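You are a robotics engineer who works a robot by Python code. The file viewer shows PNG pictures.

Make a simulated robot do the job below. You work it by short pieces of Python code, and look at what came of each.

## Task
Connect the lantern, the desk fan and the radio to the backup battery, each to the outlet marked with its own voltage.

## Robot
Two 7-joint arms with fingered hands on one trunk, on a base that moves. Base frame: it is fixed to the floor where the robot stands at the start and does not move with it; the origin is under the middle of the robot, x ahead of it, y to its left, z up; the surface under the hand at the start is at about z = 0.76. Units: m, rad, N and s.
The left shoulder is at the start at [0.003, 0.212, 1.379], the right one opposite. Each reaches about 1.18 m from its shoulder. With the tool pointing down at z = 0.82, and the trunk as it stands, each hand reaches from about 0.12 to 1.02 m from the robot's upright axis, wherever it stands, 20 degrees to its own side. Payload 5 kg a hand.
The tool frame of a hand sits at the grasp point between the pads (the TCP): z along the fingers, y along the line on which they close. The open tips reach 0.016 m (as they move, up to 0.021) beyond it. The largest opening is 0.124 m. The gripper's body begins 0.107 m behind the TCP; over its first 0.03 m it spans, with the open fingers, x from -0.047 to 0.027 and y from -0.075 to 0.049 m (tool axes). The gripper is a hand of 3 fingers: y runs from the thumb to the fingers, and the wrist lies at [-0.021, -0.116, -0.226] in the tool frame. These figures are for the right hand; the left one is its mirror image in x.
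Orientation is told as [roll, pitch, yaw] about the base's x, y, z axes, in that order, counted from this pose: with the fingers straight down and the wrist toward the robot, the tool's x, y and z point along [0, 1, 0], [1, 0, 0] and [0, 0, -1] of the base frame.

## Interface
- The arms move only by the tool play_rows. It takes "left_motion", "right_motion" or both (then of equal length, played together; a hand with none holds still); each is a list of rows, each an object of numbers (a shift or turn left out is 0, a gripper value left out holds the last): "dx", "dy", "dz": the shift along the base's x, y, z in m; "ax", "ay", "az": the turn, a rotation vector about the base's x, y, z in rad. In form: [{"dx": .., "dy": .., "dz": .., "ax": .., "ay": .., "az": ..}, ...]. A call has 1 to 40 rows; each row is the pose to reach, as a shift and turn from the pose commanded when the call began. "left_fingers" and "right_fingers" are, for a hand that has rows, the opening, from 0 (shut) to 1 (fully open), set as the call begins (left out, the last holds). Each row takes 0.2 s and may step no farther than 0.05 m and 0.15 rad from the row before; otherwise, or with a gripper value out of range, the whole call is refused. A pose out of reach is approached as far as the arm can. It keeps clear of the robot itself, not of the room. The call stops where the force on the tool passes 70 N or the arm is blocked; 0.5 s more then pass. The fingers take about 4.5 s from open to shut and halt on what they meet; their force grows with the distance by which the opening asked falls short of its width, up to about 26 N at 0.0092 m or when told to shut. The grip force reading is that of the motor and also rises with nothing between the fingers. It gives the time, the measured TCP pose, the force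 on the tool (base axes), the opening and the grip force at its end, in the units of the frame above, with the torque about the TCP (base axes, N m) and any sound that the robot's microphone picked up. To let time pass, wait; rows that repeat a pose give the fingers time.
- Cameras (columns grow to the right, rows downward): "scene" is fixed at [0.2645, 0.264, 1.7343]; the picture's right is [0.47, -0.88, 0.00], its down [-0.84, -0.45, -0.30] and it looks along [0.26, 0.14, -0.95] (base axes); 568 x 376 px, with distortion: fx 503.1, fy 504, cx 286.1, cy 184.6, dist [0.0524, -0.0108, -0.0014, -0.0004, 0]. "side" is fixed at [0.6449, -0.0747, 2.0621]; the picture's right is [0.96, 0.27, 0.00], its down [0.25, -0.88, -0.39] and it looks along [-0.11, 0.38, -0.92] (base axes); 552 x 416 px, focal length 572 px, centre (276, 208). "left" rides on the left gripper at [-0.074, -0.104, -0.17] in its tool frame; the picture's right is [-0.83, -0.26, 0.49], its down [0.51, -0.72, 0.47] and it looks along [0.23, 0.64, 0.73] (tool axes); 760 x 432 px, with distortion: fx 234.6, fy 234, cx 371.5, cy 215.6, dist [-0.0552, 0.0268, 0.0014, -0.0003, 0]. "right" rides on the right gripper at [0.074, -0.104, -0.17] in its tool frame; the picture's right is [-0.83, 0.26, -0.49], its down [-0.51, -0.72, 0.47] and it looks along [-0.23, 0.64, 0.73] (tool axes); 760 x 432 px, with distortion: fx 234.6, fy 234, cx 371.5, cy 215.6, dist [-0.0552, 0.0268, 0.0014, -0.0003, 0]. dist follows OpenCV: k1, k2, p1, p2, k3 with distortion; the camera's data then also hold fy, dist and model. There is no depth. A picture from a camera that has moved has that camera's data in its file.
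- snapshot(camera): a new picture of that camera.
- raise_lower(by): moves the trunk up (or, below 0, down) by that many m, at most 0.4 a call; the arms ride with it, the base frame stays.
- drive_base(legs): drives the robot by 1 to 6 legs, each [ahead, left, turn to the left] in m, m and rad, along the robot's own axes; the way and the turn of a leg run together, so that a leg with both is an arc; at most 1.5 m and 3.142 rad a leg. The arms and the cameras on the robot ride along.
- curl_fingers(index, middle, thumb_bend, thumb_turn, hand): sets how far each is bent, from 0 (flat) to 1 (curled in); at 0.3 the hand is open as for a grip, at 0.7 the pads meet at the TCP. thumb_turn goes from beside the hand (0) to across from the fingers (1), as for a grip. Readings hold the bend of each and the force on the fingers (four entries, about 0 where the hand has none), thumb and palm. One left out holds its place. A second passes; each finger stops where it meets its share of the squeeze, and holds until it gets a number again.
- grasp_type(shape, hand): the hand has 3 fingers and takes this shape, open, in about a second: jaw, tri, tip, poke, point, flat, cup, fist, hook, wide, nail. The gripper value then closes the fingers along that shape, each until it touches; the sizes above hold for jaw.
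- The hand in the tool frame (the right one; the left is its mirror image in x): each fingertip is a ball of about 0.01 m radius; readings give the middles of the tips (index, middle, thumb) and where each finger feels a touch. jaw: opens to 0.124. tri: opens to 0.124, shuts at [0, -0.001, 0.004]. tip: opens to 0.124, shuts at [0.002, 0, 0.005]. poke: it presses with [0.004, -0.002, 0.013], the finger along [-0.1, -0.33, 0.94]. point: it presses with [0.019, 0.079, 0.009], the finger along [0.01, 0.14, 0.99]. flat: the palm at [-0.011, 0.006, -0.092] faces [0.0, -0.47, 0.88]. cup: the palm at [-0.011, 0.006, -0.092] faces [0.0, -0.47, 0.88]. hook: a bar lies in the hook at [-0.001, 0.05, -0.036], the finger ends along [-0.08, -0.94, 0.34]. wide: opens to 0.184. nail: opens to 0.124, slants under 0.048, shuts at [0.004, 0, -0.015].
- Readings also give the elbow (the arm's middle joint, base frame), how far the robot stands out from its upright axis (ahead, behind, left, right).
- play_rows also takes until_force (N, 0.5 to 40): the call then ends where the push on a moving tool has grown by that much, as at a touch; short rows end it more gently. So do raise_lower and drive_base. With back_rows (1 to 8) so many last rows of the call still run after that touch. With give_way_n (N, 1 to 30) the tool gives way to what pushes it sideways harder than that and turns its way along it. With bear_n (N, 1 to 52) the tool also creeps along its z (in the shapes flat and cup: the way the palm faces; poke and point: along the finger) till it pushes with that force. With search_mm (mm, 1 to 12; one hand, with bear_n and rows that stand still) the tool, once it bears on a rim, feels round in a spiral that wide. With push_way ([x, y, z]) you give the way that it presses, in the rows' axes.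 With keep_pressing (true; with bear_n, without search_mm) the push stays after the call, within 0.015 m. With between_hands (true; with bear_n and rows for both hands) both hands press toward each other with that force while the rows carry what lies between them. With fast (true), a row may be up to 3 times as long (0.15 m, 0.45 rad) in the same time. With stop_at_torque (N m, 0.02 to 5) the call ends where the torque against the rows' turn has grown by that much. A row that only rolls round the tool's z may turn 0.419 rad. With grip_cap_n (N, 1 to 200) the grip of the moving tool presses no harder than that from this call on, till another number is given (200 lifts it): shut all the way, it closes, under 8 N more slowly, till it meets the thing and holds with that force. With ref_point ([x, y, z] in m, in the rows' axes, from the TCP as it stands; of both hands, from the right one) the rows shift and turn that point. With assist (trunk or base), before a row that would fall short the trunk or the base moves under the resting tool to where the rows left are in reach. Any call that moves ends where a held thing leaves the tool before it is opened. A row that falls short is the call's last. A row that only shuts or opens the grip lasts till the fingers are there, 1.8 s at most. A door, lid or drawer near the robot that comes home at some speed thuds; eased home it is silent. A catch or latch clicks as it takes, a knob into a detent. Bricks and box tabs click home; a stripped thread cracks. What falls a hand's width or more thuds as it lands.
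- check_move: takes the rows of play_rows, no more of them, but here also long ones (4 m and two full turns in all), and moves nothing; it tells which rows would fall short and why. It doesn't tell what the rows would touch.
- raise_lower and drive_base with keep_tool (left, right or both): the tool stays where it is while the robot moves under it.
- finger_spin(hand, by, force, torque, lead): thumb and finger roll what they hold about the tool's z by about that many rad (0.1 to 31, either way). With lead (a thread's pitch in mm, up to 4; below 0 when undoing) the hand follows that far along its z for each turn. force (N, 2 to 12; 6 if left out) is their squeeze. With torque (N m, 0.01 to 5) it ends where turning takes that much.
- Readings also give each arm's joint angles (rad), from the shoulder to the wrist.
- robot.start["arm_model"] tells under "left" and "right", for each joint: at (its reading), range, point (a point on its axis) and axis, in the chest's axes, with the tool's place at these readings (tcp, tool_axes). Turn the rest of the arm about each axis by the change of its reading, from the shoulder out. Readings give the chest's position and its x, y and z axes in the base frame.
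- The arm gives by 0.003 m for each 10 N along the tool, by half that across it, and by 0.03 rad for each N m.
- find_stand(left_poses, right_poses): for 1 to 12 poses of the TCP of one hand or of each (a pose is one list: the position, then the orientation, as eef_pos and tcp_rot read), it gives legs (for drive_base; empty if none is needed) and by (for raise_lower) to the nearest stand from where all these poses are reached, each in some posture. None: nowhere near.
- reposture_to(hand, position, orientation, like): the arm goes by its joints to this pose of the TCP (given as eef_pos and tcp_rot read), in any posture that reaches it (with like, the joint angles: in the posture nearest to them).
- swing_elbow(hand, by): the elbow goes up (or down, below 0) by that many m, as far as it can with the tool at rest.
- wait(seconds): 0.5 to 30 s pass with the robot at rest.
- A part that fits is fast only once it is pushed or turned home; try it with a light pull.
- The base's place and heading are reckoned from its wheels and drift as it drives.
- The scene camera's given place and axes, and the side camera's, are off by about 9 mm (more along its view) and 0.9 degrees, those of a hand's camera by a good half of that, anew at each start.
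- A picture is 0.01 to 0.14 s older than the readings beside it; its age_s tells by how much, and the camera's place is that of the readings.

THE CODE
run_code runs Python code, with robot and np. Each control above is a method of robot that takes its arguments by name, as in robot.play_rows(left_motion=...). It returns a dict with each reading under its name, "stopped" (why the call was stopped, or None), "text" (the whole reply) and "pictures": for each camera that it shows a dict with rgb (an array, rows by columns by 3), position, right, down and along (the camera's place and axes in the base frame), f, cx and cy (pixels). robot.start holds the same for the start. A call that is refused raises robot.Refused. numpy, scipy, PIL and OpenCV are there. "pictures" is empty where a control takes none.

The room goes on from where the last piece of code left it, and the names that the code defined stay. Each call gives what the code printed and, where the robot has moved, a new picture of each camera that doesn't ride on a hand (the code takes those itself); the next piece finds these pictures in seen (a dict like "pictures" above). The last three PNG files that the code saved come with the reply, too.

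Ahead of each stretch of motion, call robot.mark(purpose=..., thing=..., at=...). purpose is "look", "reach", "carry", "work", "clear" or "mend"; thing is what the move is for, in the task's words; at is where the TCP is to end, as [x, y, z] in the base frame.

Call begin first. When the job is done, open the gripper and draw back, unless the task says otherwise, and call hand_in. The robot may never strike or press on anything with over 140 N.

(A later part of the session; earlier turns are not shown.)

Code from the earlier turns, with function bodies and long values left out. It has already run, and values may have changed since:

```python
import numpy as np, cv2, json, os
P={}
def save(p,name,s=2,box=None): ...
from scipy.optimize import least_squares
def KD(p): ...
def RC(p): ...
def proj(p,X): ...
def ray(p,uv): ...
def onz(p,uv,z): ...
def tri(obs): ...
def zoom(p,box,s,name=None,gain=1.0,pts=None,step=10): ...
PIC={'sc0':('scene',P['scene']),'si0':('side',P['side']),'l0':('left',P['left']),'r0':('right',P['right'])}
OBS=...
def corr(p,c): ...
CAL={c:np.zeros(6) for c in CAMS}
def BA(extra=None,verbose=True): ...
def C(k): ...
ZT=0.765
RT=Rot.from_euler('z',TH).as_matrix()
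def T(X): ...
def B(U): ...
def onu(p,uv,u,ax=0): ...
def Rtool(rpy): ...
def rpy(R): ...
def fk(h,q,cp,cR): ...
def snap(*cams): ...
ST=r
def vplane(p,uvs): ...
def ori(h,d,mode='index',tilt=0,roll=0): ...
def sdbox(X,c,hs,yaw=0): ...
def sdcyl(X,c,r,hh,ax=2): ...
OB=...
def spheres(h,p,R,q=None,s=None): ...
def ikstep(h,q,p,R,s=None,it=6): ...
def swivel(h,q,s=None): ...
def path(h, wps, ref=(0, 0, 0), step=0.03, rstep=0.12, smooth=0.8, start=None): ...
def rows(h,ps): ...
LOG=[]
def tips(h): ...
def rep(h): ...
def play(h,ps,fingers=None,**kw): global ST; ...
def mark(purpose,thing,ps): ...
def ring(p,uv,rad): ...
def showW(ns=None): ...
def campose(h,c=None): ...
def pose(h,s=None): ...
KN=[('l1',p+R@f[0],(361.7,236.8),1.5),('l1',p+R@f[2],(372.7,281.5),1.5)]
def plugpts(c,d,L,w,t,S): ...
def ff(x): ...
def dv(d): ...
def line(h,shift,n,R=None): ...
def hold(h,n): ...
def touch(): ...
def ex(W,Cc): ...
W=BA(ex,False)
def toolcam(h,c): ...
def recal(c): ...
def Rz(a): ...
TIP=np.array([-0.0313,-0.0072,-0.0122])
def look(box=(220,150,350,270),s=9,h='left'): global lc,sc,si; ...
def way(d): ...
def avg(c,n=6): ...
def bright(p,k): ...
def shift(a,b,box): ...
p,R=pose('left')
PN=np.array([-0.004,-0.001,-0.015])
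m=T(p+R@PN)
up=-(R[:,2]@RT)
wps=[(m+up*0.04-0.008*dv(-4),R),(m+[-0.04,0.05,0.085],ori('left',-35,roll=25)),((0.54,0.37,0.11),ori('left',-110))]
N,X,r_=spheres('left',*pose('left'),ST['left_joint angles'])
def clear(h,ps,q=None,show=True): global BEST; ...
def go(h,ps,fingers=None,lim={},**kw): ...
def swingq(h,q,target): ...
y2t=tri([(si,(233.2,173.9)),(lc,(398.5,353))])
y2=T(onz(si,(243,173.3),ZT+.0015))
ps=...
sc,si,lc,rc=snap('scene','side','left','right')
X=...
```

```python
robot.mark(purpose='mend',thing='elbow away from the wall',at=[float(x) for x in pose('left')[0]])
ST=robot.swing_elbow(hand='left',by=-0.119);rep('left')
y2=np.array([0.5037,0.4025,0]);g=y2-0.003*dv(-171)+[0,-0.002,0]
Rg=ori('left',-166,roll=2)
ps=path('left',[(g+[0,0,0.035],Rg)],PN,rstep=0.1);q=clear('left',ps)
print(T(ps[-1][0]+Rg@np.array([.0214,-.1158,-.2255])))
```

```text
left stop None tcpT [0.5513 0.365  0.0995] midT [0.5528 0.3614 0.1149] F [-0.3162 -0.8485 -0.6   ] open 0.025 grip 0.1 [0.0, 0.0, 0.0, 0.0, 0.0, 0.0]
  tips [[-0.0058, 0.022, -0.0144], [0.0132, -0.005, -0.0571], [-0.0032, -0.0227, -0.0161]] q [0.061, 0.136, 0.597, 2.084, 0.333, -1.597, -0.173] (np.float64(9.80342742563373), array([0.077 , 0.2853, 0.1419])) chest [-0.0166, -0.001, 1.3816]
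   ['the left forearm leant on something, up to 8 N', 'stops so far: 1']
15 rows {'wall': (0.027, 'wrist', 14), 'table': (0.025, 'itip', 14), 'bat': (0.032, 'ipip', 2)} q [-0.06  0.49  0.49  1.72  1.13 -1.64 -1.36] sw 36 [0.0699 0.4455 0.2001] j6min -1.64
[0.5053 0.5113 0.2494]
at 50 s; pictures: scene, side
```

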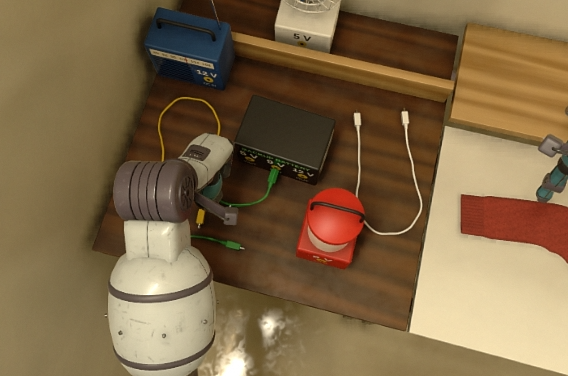

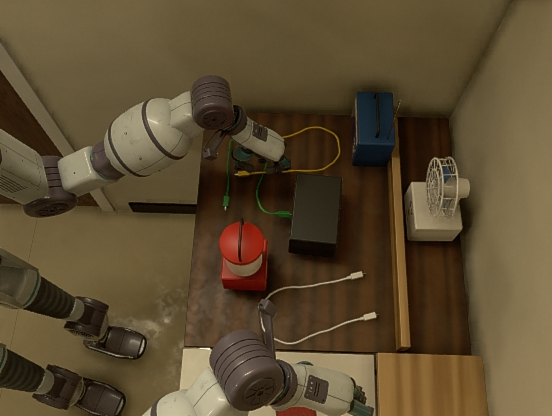

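```python
_sp=spheres
def spheres(h,p,R,q=None,s=None):
    N,X,r=_sp(h,p,R,q,s)
    for i,n in enumerate(N):
        if n in('fore0.2','fore0.3'):r[i]=.077
        if n=='fore0.5':r[i]=.066
    return N,X,r
N,X,r_=spheres('left',*ps[-1],q);print({n:round(x[1]+rr,3) for n,x,rr in zip(N,X,r_) if x[1]+rr>.53})
mark('reach','yellow cable plug',ps);go('left',ps,lim={'wall':.02})
sc,si,lc=snap('scene','side','left');PIC['l8']=('left',lc['raw'])
N,X,r_=spheres('left',*pose('left'),ST['left_joint angles']);print({n:round(x[1]+rr,3) for n,x,rr in zip(N,X,r_) if x[1]+rr>.53})
zoom(lc,(0,0,760,432),2,'a.png',1.5,step=50)
zoom(lc,(320,200,430,310),8,'b.png',1.8,proj(lc,B(np.array([[.5037,.4025,.0015],[.4797,.3985,.0015]]))))
```

```text
{'wrist': np.float64(0.571), 'fore0.0': np.float64(0.539), 'fore0.2': np.float64(0.562), 'fore0.3': np.float64(0.567), 'fore0.5': np.float64(0.561), 'fore0.7': np.float64(0.551), 'fore0.8': np.float64(0.554)}
15 rows {'wall': (0.027, 'wrist', 14), 'table': (0.025, 'itip', 14), 'bat': (0.032, 'ipip', 2)} q [-0.06  0.49  0.49  1.72  1.13 -1.64 -1.36] sw 36 [0.0699 0.4455 0.2001] j6min -1.64
left stop None tcpT [0.5097 0.4018 0.0191] midT [0.5054 0.4005 0.0344] F [ 0.0965 -0.4367  0.4   ] open 0.025 grip 0.0 [0.1, 0.1, 0.0, 0.0, 0.1, 0.0]
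  tips [[-0.0058, 0.022, -0.0144], [0.0132, -0.005, -0.0571], [-0.0032, -0.0227, -0.0161]] q [-0.087, 0.525, 0.454, 1.723, 1.168, -1.6, -1.33] (np.float64(39.76594233688887), array([0.0673, 0.4643, 0.2091])) chest [-0.0154, 0.0015, 1.3805]
   ["left joints allow a turn about the tool's z of: [2.443, -1.396]", 'stops so far: 1']
  err [-0.001   0.0004 -0.0008] [ 0.0023  0.0028 -0.0005]
{'wrist': np.float64(0.571), 'fore0.0': np.float64(0.552), 'fore0.2': np.float64(0.573), 'fore0.3': np.float64(0.575), 'fore0.5': np.float64(0.568), 'fore0.7': np.float64(0.555), 'fore0.8': np.float64(0.556), 'elbow': np.float64(0.539)}
at 53 s; pictures: scene, side, a.png, b.png
```

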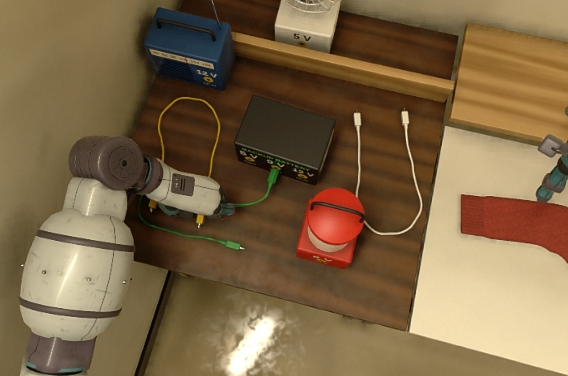

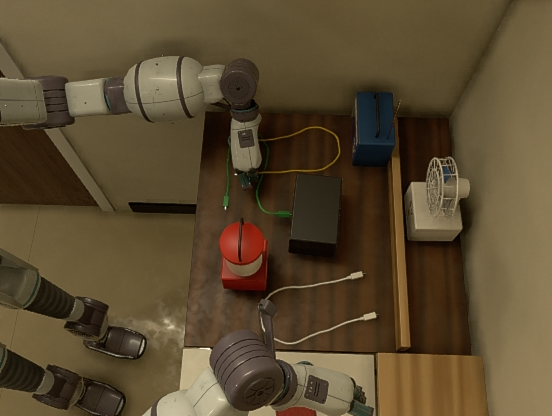

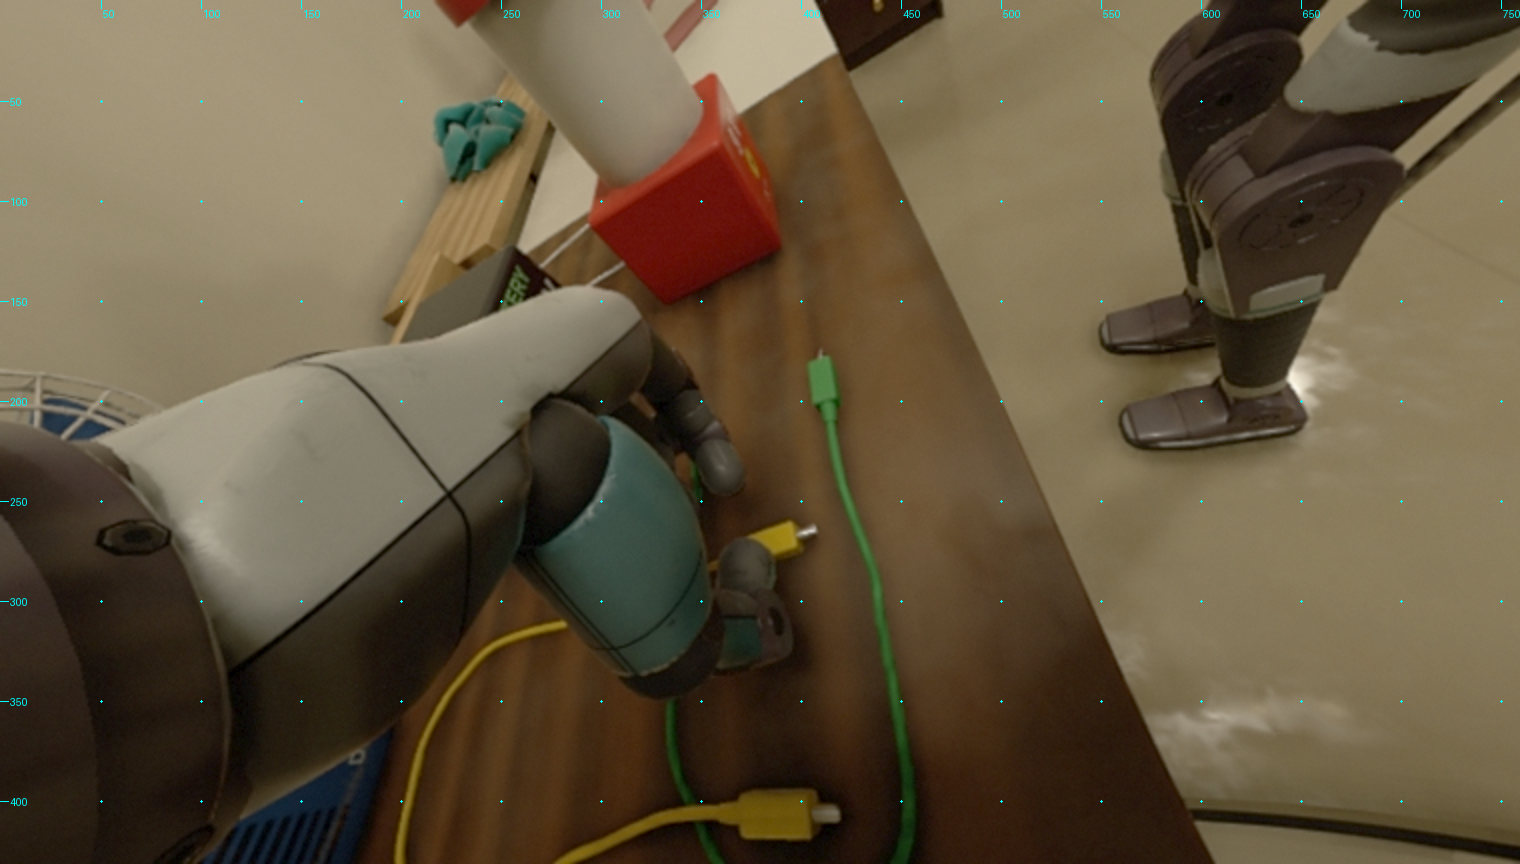

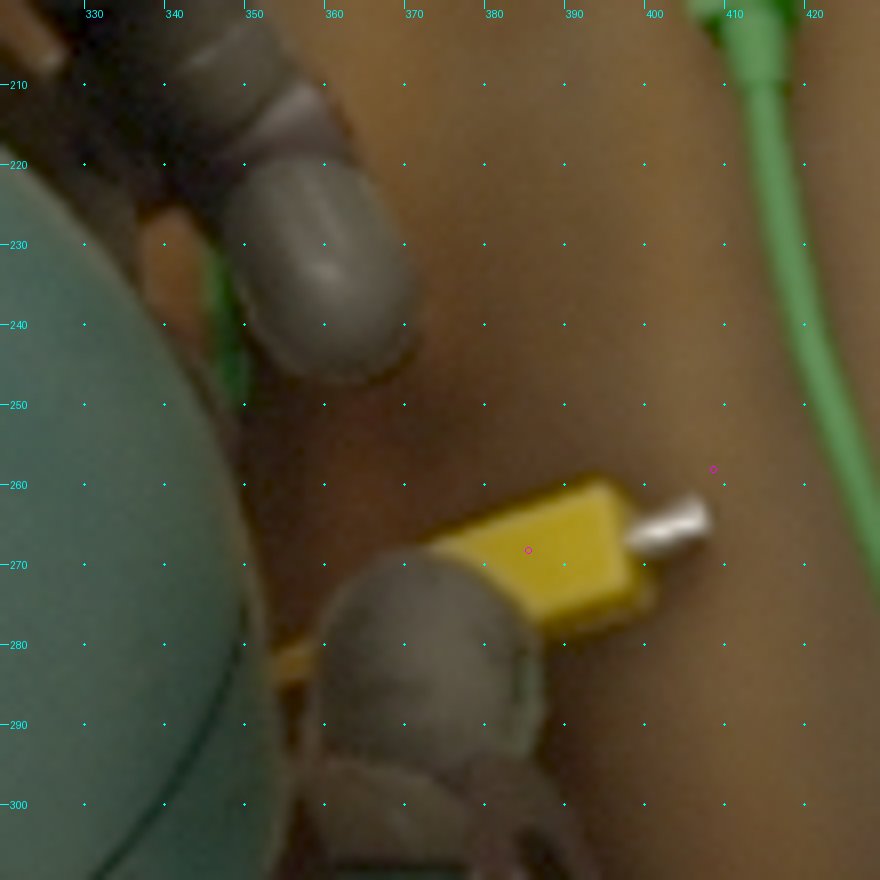

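```python
pts_=proj(lc,np.array(list(W.values())))
zoom(lc,(280,10,450,220),7,'a.png',1.6,pts_)
zoom(lc,(340,370,450,432),10,'b.png',1.6,pts_)
zoom(sc,(135,190,255,260),12,'c.png',1.6,proj(sc,np.array(list(W.values()))))
```

```text
at 53 s; pictures: a.png, b.png, c.png
```

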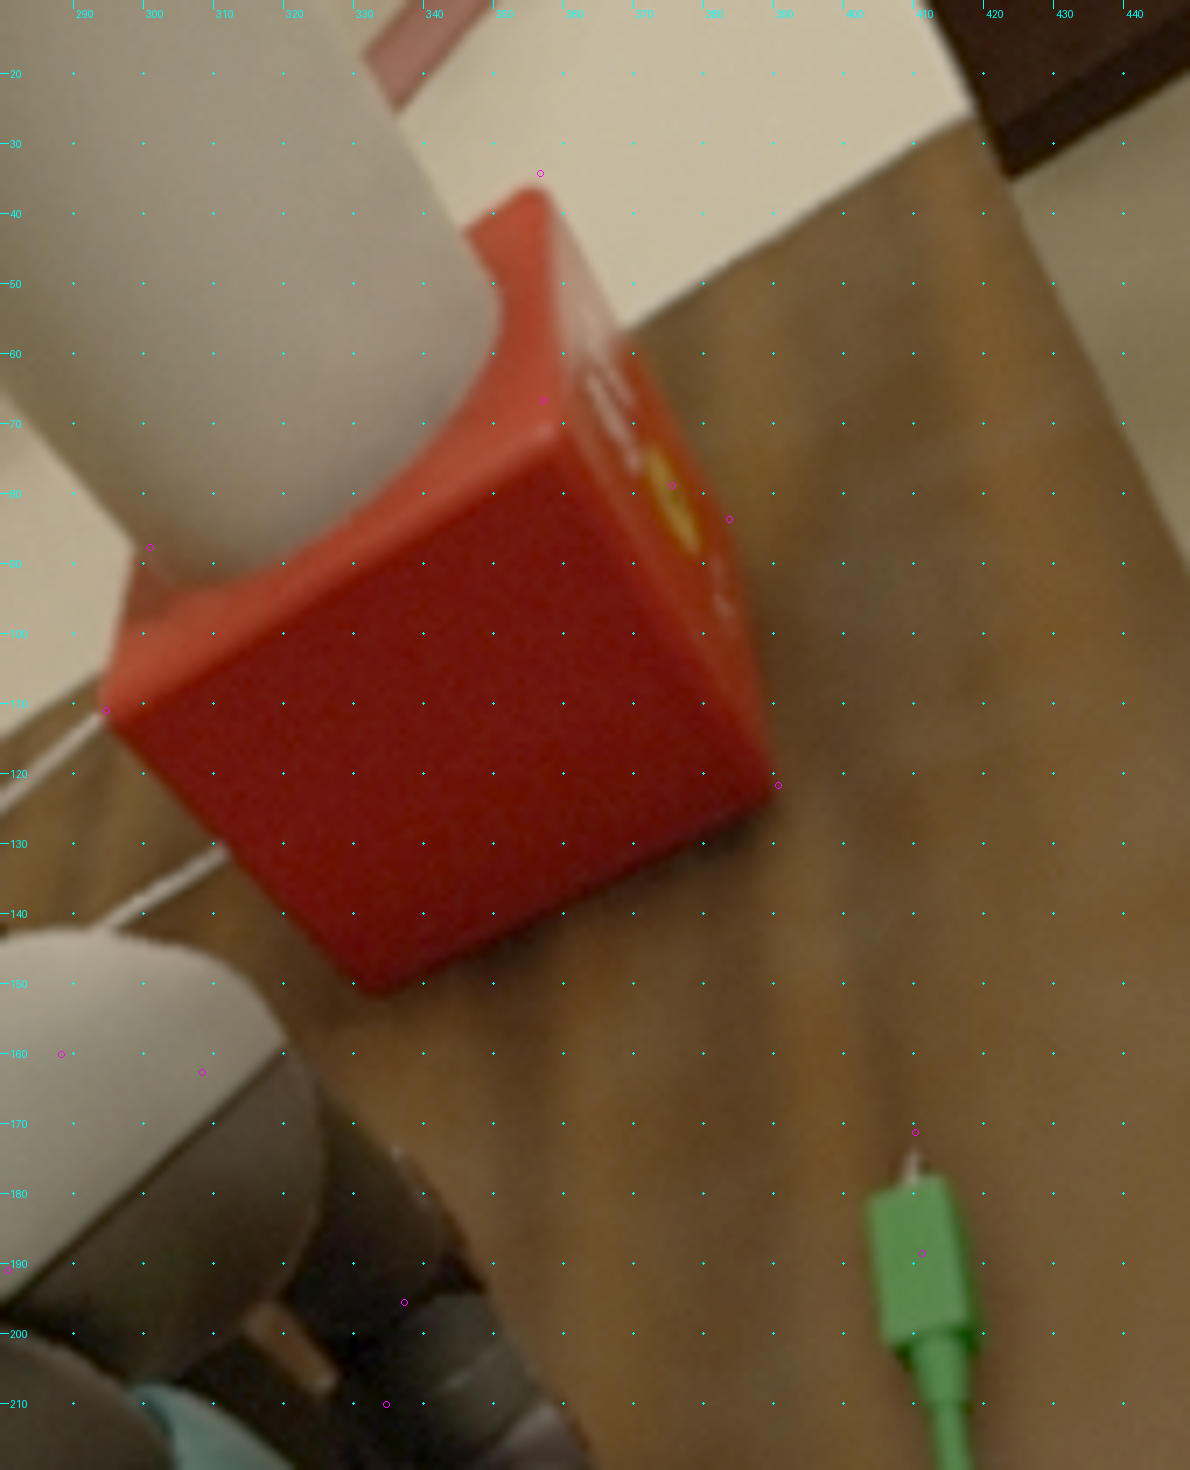

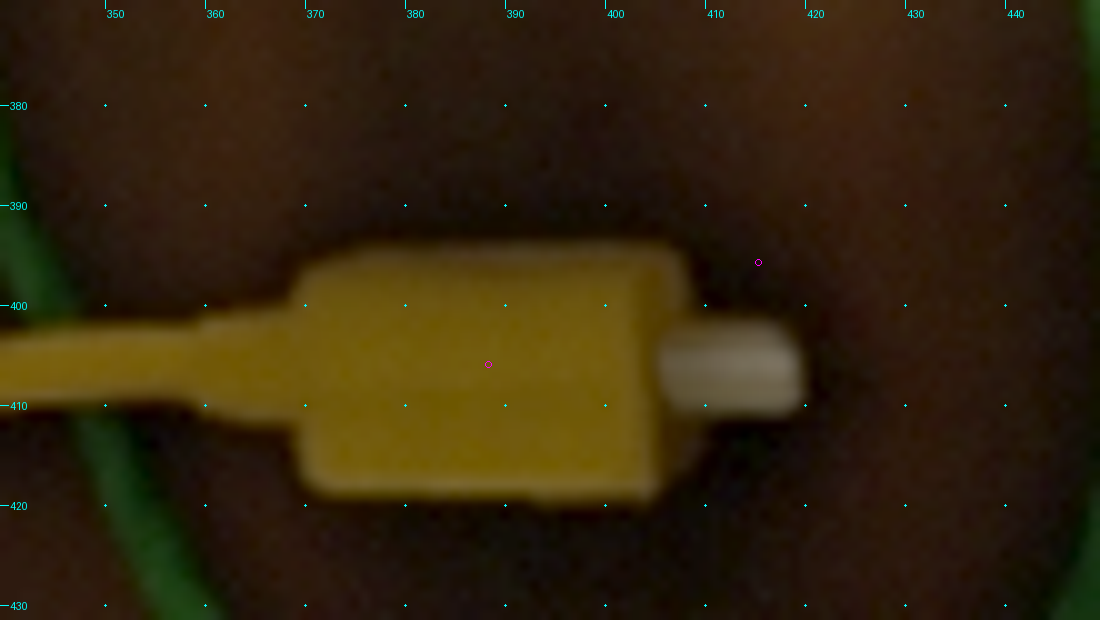

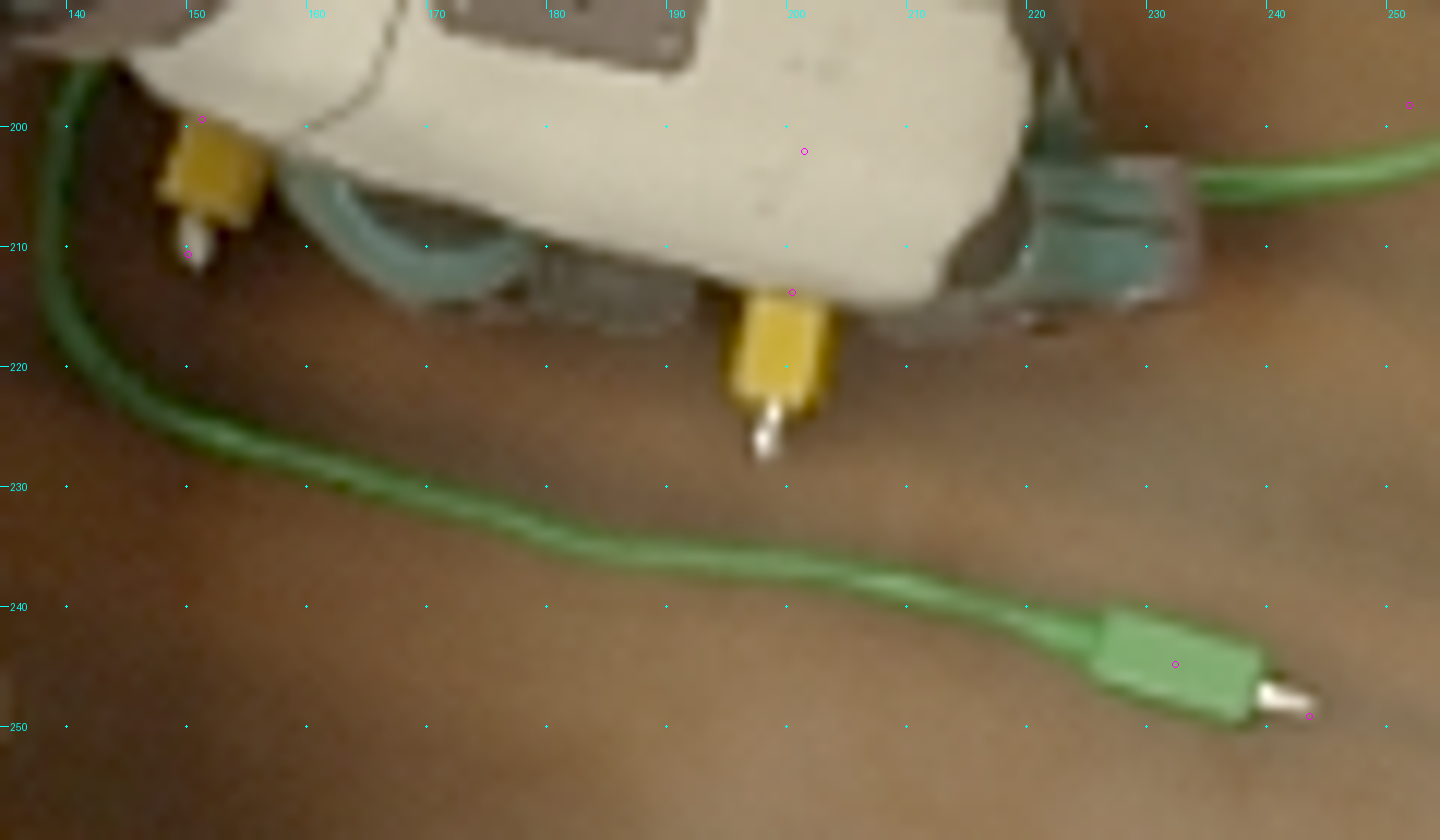

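```python
OBS['G1b']={'l8':(411.3,190.3),'l7':(469.8,344.7),'sc0':(232.6,244.8),'si0':(225.3,200.8)}
OBS['Y2b']={'sc0':(200,216),'si0':(243,173.3),'l8':(385,271.8)}
OBS['Y2bt']={'l8':(408.3,263.5),'sc0':(198.1,227.7),'si0':(233.2,173.9),'l7':(398.5,353)}
OBS['Y1b']={'l8':(389,406.5),'l6':(240.7,122.3)}
OBS['Y1bt']={'l8':(420,406.5),'l6':(228.3,135.5),'l7':(322.2,373.3),'sc0':(151,212)}
OBS['L']['l8']=(375.6,81);OBS['lFLb']['l8']=(390.5,123);OBS['lBL']['l8']=(293.5,111.5);OBS['lFR']['l8']=(356.3,35.5)
OBS['lBLb']={'l8':(333,152.7),'l6':(417,330),'l1':(491.5,219)}
OBS['tFL']['l6']=(165.7,131.5);OBS['W2']['l7']=(517,45)
ex1=ex
def ex(W,Cc):
    return np.r_[ex1(W,Cc),[(W[n][2]-W['G2'][2])/.0005 for n in ['G1b','Y2b','Y1b']]]
W=BA(ex,False);print(CAL);showW(['B5','B9','B12','R','F','L','Y1b','Y1bt','Y2b','Y2bt','G1','G1b','G2','W1','W2','bFL','bFR','tFL','lBLb','lFLb','rFL']);print([proj(C(k),X)-uv for k,X,uv,s in KN])
tc=toolcam('left',lc);print(onz(tc,(398.5,249.5),-0.0122),onz(tc,(351.5,268.7),-0.0122))
lc=recal(lc);print(T(onz(lc,(385,271.8),ZT+.0015)),T(onz(lc,(408.3,263.5),ZT+.0015)))
```

```text
{'scene': array([ 0.0058, -0.0032, -0.0047, -0.0059,  0.0037, -0.0054]), 'side': array([-0.0017, -0.0008, -0.0124, -0.0083,  0.0039, -0.0046]), 'left': array([-0.0029, -0.0029,  0.0017, -0.0093, -0.0132,  0.002 ]), 'right': array([-0.0015,  0.0009, -0.001 , -0.0026, -0.0052,  0.0066])}
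B5 [0.6324 0.3363 0.0374] [0.0, 0.2]
B9 [0.6292 0.2806 0.0374] [0.4, 0.3, 1.2, 0.5, 0.6, 1.4, 0.5]
B12 [0.625  0.2259 0.0374] [0.4, 0.3, 1.4, 0.4, 0.6, 1.7, 0.7]
R [0.7819 0.4659 0.0374] [0.2, 0.3]
F [0.9126 0.2993 0.0373] [0.3, 0.1, 0.4]
L [0.4757 0.1534 0.0368] [0.3, 0.2, 1.0, 1.1, 0.5]
Y1b [0.5137 0.5042 0.0018] [0.2, 0.4]
Y1bt [0.49   0.5037 0.0016] [0.5, 0.6, 0.8, 1.8]
Y2b [0.5066 0.4039 0.0016] [0.2, 0.1, 0.1]
Y2bt [0.4829 0.4009 0.0004] [0.3, 0.3, 0.5, 0.6]
G1 [0.4676 0.326  0.0015] [0.1, 0.0, 0.9, 0.4]
G1b [0.467  0.325  0.0018] [0.1, 0.3, 0.5, 0.4]
G2 [0.5675 0.3144 0.0016] [0.6, 0.6, 0.1, 1.4, 0.6, 0.8]
W1 [0.7896 0.1479 0.0012] [0.4, 0.1, 0.2, 0.6]
W2 [0.8181 0.0514 0.0009] [0.4, 0.1, 0.4, 0.3, 0.9, 0.6]
bFL [0.6377 0.3634 0.0945] [0.4, 0.6, 0.3]
bFR [0.6262 0.1986 0.0934] [0.6, 0.2, 0.2, 0.2]
tFL [ 0.3945  0.5881 -0.0026] [0.4, 0.3, 0.5]
lBLb [ 0.5732  0.2027 -0.    ] [0.4, 0.5, 0.3]
lFLb [ 0.4774  0.2022 -0.0003] [0.4, 0.4, 0.4, 0.3]
rFL [0.7831 0.5827 0.1182] [0.1, 0.2]
[array([ 1.1702, -1.0149]), array([1.6252, 1.9809])]
[-0.0305 -0.0057 -0.0122] [ 0.0146 -0.     -0.0122]
[0.5065 0.4038 0.0015] [0.4828 0.4014 0.0015]
at 53 s; pictures: none, as the robot has not moved
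```

```python
WALL=0.600
def pinch(h,g,Rg,thing,lim={}):
    PNh=tips(h);p,R=pose(h);z0=T(p+R@PNh)[2]
    zs=[z for z in (0.024,0.019) if z<z0-0.003]+[0.014,0.010,0.007,0.005,0.0035,0.002,0.0005]
    ps=[(B([g[0],g[1],z])-Rg@PNh,Rg) for z in zs]
    mark('reach',thing,ps);go(h,ps,lim=dict(table=-1,**lim),until_force=2.5);touch()
    p,R=pose(h);z=T(p+R@tips(h))[2]
    if z>0.0075: print('stopped high');return False
    play(h,hold(h,2),0.0,grip_cap_n=8,bear_n=3);touch();return True
ok=pinch('left',[0.5092,0.402],Rg,'yellow cable plug',{'wall':.018})
lc=snap('left');zoom(lc,(320,200,430,310),8,'a.png',1.8)
```

```text
9 rows {'wall': (0.024, 'fore0.3', 0), 'table': (-0.01, 'itip', 8)} q [-0.08  0.51  0.43  1.65  1.15 -1.56 -1.39] sw 40 [0.0688 0.4569 0.2046] j6min -1.58
left stop stopped in row 9 (left hand): the force on the tool changed by as much as was asked; the commanded pose now lies on the row's line, as far along as the tool got tcpT [ 0.5138  0.4013 -0.0087] midT [0.5098 0.4    0.0065] F [0.6563 1.3818 1.2   ] open 0.0245 grip 0.1 [1.6, 0.1, 0.1, 0.0, 0.0, 0.0]
  tips [[-0.0052, 0.0224, -0.0143], [0.0132, -0.005, -0.0571], [-0.0032, -0.0227, -0.0161]] q [-0.079, 0.517, 0.431, 1.662, 1.159, -1.557, -1.381] (np.float64(40.10645657550694), array([0.0692, 0.4597, 0.2063])) chest [-0.0156, 0.0015, 1.3805]
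   ["left joints allow a turn about the tool's z of: [2.443, -1.396]", 'stops so far: 1', "stopped in row 9 (left hand): the force on the tool changed by as much as was asked; the commanded pose now lies on the row's line, as far along as the tool got"]
  err [ 0.0003 -0.0019  0.0061] [-0.0025 -0.0013 -0.0027]
['left_touch: [[-0.0093, 0.0162, -0.0051], -, -]']
left stop None tcpT [ 0.5145  0.4002 -0.0103] midT [0.5095 0.4006 0.0058] F [1.043  0.0474 2.9   ] open 0.0096 grip 8.2 [9.0, 0.0, 0.0, 0.1, 6.4, 0.1]
  tips [[-0.0062, 0.0121, -0.0149], [0.013, -0.0046, -0.0693], [-0.0033, -0.0164, -0.0173]] q [-0.079, 0.515, 0.431, 1.658, 1.159, -1.555, -1.382] (np.float64(40.06880537836994), array([0.0689, 0.4589, 0.2059])) chest [-0.0156, 0.0014, 1.3805]
   ["left joints allow a turn about the tool's z of: [2.443, -1.396]", 'stops so far: 1']
  err [ 0.0007 -0.0012 -0.0016] [-0.0026 -0.002   0.0008]
['left_touch: [[-0.0059, 0.0074, -0.0102], -, [-0.0036, -0.0084, -0.0166]]']
at 58 s; pictures: scene, side, a.png
```

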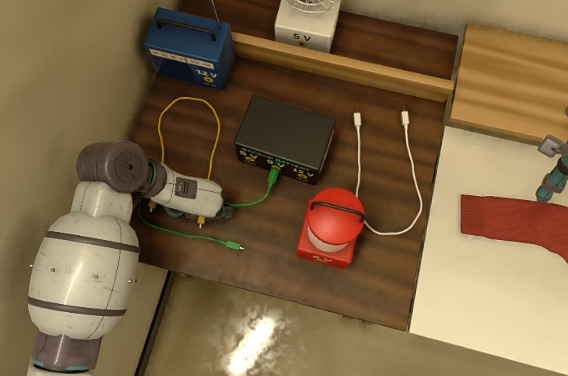

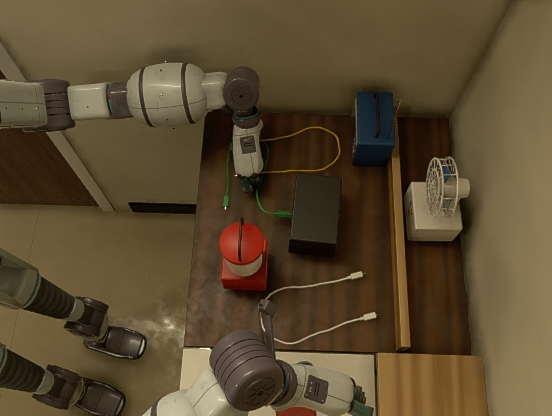

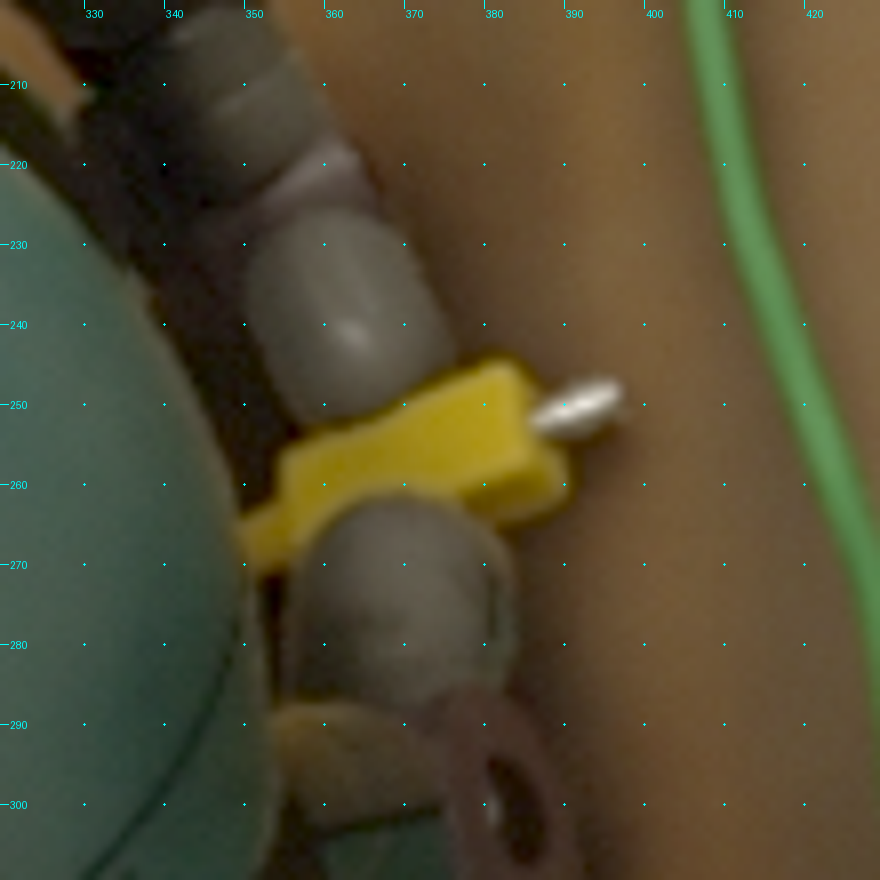

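```python
BAT=np.array([0.687,0.276,0.047]);LAN=np.array([0.526,0.153,0.])
p,R=pose('left');m=T(p+R@PN)
wps=[(m+[0,-0.006,0.04],ori('left',-160,roll=2)),((0.535,0.40,0.085),ori('left',-105)),((0.645,0.45,0.095),ori('left',-50))]
ps=path('left',wps,PN);q=clear('left',ps)
rs=T(W['R']);Ri=ori('left',0,roll=12,tilt=3)@Rz(-4)
ps2=path('left',[(rs+[-0.06,0,0.02],ori('left',-15,roll=10)),(rs-0.02*dv(0),Ri)],TIP,start=ps[-1]);q=clear('left',ps2,q)
ps3=path('left',[(rs+0.009*dv(0),Ri)],TIP,start=ps2[-1]);q=clear('left',ps3,q)
mark('carry','yellow cable plug to the radio',ps)
go('left',ps,lim={'wall':.02,'table':-1},grip_cap_n=16);touch()
sc,si,lc=snap('scene','side','left');PIC['l9']=('left',lc['raw'])
zoom(lc,(300,100,480,310),6,'a.png',1.8,proj(lc,np.array([W[n] for n in ['R','rFR','rFRb','rBR']])))
print(ring(lc,proj(lc,W['R']),14),proj(lc,W['R']))
```

```text
19 rows {'wall': (0.029, 'fore0.3', 0), 'table': (0.008, 'itip', 0), 'bat': (0.042, 'ipip', 10)} q [ 0.27  0.05  0.65  1.87 -0.22 -1.39  0.25] sw -3 [0.1633 0.227  0.146 ] j6min -1.56
10 rows {'wall': (0.051, 'ipip', 6), 'table': (0.025, 'itip', 9), 'bat': (0.051, 'tip', 1), 'lan': (-0.0, 'fore0.2', 9), 'radio': (0.023, 'tb', 9)} q [ 0.66  0.03  0.8   1.36 -0.73 -1.52  1.08] sw -23 [0.3251 0.1791 0.2168] j6min -1.52
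2 rows {'wall': (0.055, 'ipip', 0), 'table': (0.025, 'itip', 0), 'bat': (0.06, 'tmcp', 0), 'lan': (0.0, 'fore0.2', 0), 'radio': (-0.005, 'tb', 1)} q [ 0.71  0.06  0.79  1.26 -0.74 -1.5   1.11] sw -24 [0.3469 0.1889 0.232 ] j6min -1.51
19 rows {'wall': (0.029, 'fore0.3', 0), 'table': (0.008, 'itip', 0), 'bat': (0.042, 'ipip', 10)} q [ 0.27  0.05  0.65  1.87 -0.22 -1.39  0.25] sw -3 [0.1633 0.227  0.146 ] j6min -1.56
left stop None tcpT [0.6419 0.4554 0.0788] midT [0.6434 0.4501 0.0939] F [-0.2427 -0.1453  0.    ] open 0.0065 grip 16.3 [13.3, 0.1, 0.0, 0.0, 13.4, 0.0]
  tips [[-0.0066, 0.0119, -0.0129], [0.0125, -0.0027, -0.071], [-0.0033, -0.0164, -0.0173]] q [0.152, 0.237, 0.487, 1.866, -0.098, -1.428, 0.482] (np.float64(12.93669688453065), array([0.1322, 0.3196, 0.1532])) chest [-0.0156, 0.0018, 1.3805]
   ["left joints allow a turn about the tool's z of: [4.014, -3.316]", 'stops so far: 1']
  err [-0.0013  0.0017 -0.0012] [ 0.002   0.0018 -0.0013]
['left_touch: [[-0.0032, 0.0051, -0.0106], -, [-0.0012, -0.0076, -0.0128]]']
(array([419.5324, 166.5543]), array([10.1966, 16.5208])) [420.1288 166.3674]
at 62 s; pictures: scene, side, a.png
```

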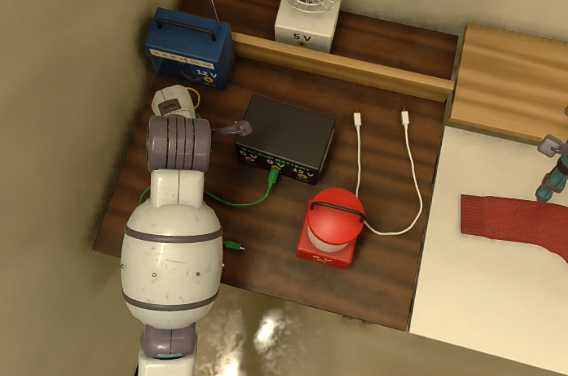

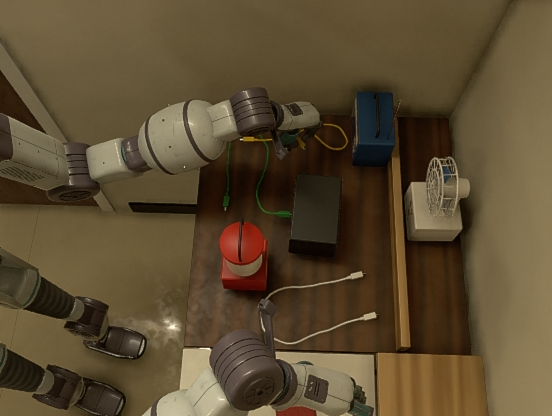

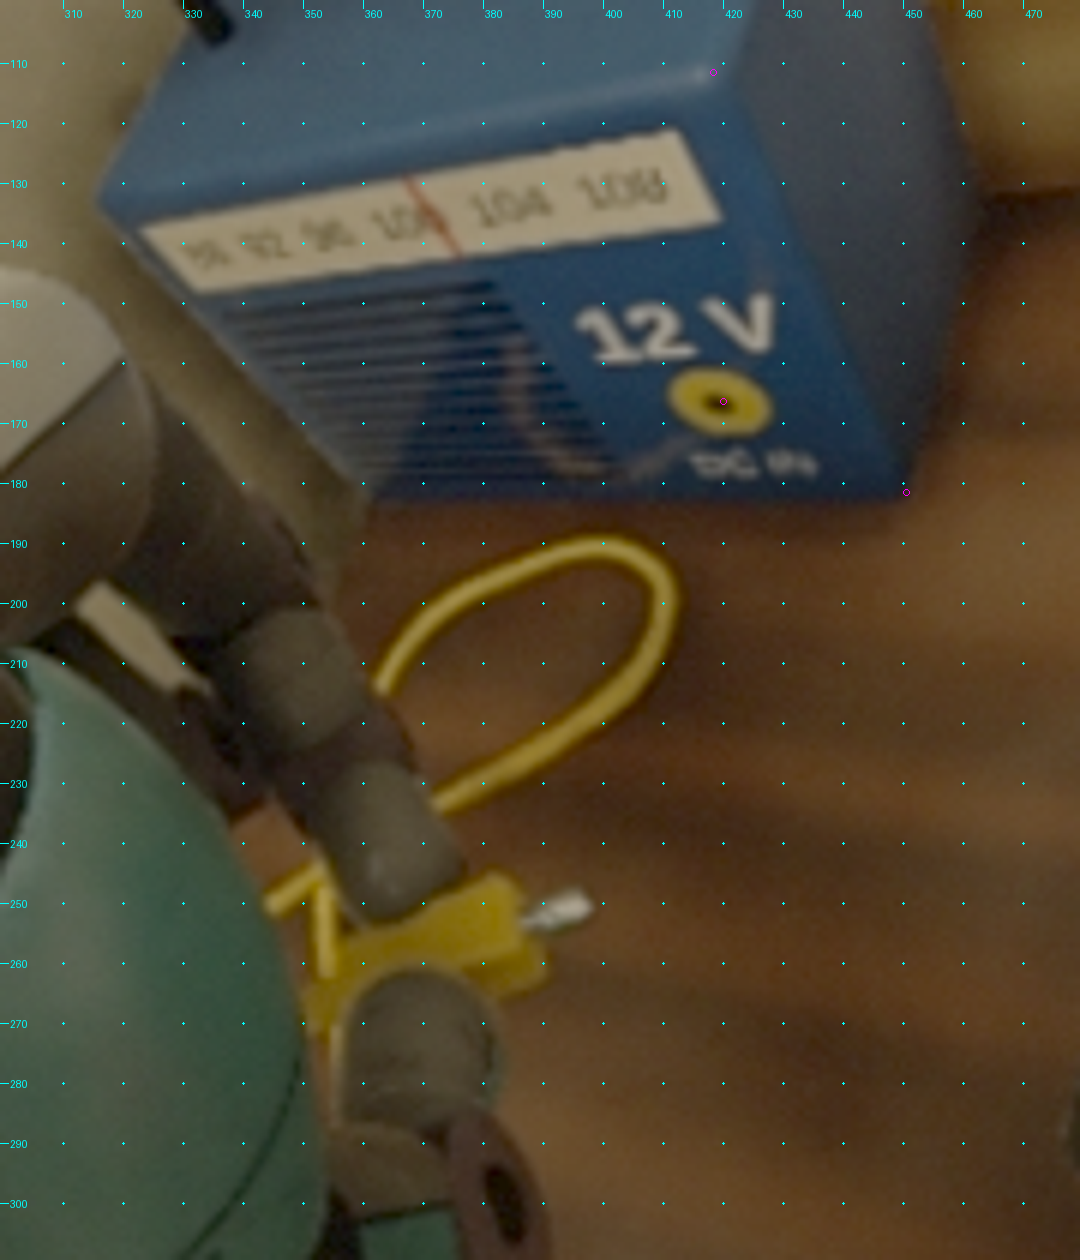

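```python
OBS['R']['l9']=(419.4,166.6);W=BA(ex,False);showW(['R','B9'])
def ikstep(h,q,p,R,s=None,it=4,par=None):
    par=IKP if par is None else par
    s=s or ST;cp=np.array(s['chest position']);cR=np.array(s['chest axes']).T;q=np.array(q,float);q0=q.copy()
    Wi=np.array([1,1,1,1,par[0],par[0],par[0]])
    for k in range(it):
        pts,axs,tcp,Rt=fk(h,q,cp,cR)
        e=np.r_[p-tcp,cv2.Rodrigues(R@Rt.T)[0].ravel()]
        J=np.r_[np.cross(axs,tcp-pts).T,axs.T]
        q+=Wi*(J.T@np.linalg.solve((J*Wi)@J.T+1e-5*np.eye(6),e))
        if k==1 and par[1]:
            n=np.linalg.svd(J)[2][-1];s0=swivel(h,q,s)[0];g=(swivel(h,q+.01*n,s)[0]-s0)/.01
            q+=n*par[1]*np.linalg.norm(q-q0)*(par[2]-s0)/g
    return q
big=[l for l in LOG if len(l[2])>=15]
def res(par):
    out=[]
    for h,s0,ps,s1 in big:
        q=s0[h+'_joint angles']
        if s1['stopped']: ps=ps[:15]+[pose(h,s1)]
        for p,R in ps:q=ikstep(h,q,p,R,s0,3,par)
        out.append(swivel(h,q,s0)[0]-swivel(h,s1[h+'_joint angles'],s1)[0])
    return np.array(out)
s=least_squares(res,[1.5,.1,30],x_scale=[1,.1,10],diff_step=1e-2,max_nfev=15);IKP=s.x;print(IKP,s.fun)
tc=toolcam('left',lc);TIP=onz(tc,(398.3,249.8),-0.012);print(TIP,onz(tc,(351,268),-0.012))
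rs=T(W['R']);Ri=ori('left',0,roll=25,tilt=3)@Rz(-3)
ps2=path('left',[(rs+[-0.055,-0.005,0.02],ori('left',-15,roll=18)),(rs-0.022*dv(0),Ri)],TIP);q=clear('left',ps2)
ps3=path('left',[(rs+0.0075*dv(0),Ri)],TIP,start=ps2[-1]);q=clear('left',ps3,q)
```

```text
R [0.7816 0.4664 0.0376] [0.2, 0.4, 0.2]
B9 [0.6291 0.2805 0.0374] [0.4, 0.3, 1.2, 0.5, 0.6, 1.4, 0.5]
[ 1.025   0.6218 36.5295] [ 1.6929 -2.6834 -2.4148  2.3123  1.7382]
[-0.0302 -0.0057 -0.012 ] [ 0.015   0.0009 -0.012 ]
10 rows {'wall': (0.047, 'mmcp', 7), 'table': (0.022, 'itip', 9), 'bat': (0.051, 'tip', 1), 'radio': (0.02, 'cam', 9)} q [ 0.49  0.33  0.47  1.32 -0.09 -1.73  1.32] sw 7 [0.2837 0.3262 0.2082] j6min -1.73
2 rows {'wall': (0.048, 'imcp', 0), 'table': (0.022, 'itip', 0), 'bat': (0.067, 'tip', 0), 'radio': (-0.009, 'cam', 1)} q [ 0.55  0.37  0.41  1.22 -0.06 -1.7   1.35] sw 9 [0.308  0.3357 0.2259] j6min -1.72
at 62 s; pictures: none, as the robot has not moved
```

```python
OB['radio']=lambda X:np.min([sdbox(X,[.827,.510,.058],[.045,.074,.061]),sdbox(X,[.827,.510,.13],[.005,.06,.015]),sdcyl(X,[.853,.456,.2],.007,.087)],axis=0)
Ri=ori('left',0,roll=4,tilt=3)@Rz(-4)
ps2=path('left',[(rs+[-0.055,-0.005,0.02],ori('left',-12,roll=4)),(rs-0.022*dv(0),Ri)],TIP);q=clear('left',ps2)
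ps3=path('left',[(rs+0.0075*dv(0),Ri)],TIP,start=ps2[-1]);q=clear('left',ps3,q)
assert BEST['lan'][0]>.03
mark('carry','yellow cable plug to the radio',ps2);go('left',ps2);touch()
sc,si,lc=snap('scene','side','left')
ax=B(np.array([rs-k*dv(0) for k in (0,.011,.022,.033,.06,.07)]))
zoom(lc,(320,190,450,310),8,'a.png',1.8,proj(lc,ax))
zoom(si,(290,110,370,180),14,'b.png',1.6,proj(si,ax))
zoom(sc,(160,55,250,135),12,'c.png',1.6,proj(sc,ax))
```

```text
9 rows {'wall': (0.059, 'ipip', 7), 'table': (0.028, 'itip', 8), 'bat': (0.049, 'tip', 1), 'lan': (0.069, 'fore0.3', 8), 'radio': (0.028, 'tb', 8)} q [ 0.46  0.3   0.31  1.37 -0.4  -1.69  1.44] sw 11 [0.2693 0.3108 0.1963] j6min -1.69
2 rows {'wall': (0.06, 'ipip', 1), 'table': (0.028, 'itip', 0), 'bat': (0.052, 'tmcp', 0), 'radio': (-0.001, 'tb', 1)} q [ 0.52  0.33  0.27  1.27 -0.38 -1.67  1.48] sw 12 [0.2962 0.3167 0.2127] j6min -1.68
9 rows {'wall': (0.059, 'ipip', 7), 'table': (0.028, 'itip', 8), 'bat': (0.049, 'tip', 1), 'lan': (0.069, 'fore0.3', 8), 'radio': (0.028, 'tb', 8)} q [ 0.46  0.3   0.31  1.37 -0.4  -1.69  1.44] sw 11 [0.2693 0.3108 0.1963] j6min -1.69
left stop None tcpT [0.7294 0.4674 0.0259] midT [0.7336 0.4668 0.0407] F [-0.3397 -0.1209 -0.8   ] open 0.0059 grip 15.5 [13.6, 0.0, 0.1, 0.1, 13.5, 0.0]
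  tips [[-0.0066, 0.0119, -0.0129], [0.0125, -0.0027, -0.071], [-0.0032, -0.0159, -0.0162]] q [0.499, 0.197, 0.452, 1.374, -0.553, -1.632, 1.335] (np.float64(0.13514873415871487), array([0.2788, 0.2626, 0.1919])) chest [-0.0156, 0.0019, 1.3805]
   ["left joints allow a turn about the tool's z of: [4.538, -1.92]", 'stops so far: 1']
  err [-0.0003 -0.0017  0.0021] [-0.002  -0.002   0.0016]
['left_touch: [[-0.0033, 0.0046, -0.0108], -, [-0.0036, -0.0072, -0.0128]]']
at 64 s; pictures: scene, side, a.png, b.png, c.png
```

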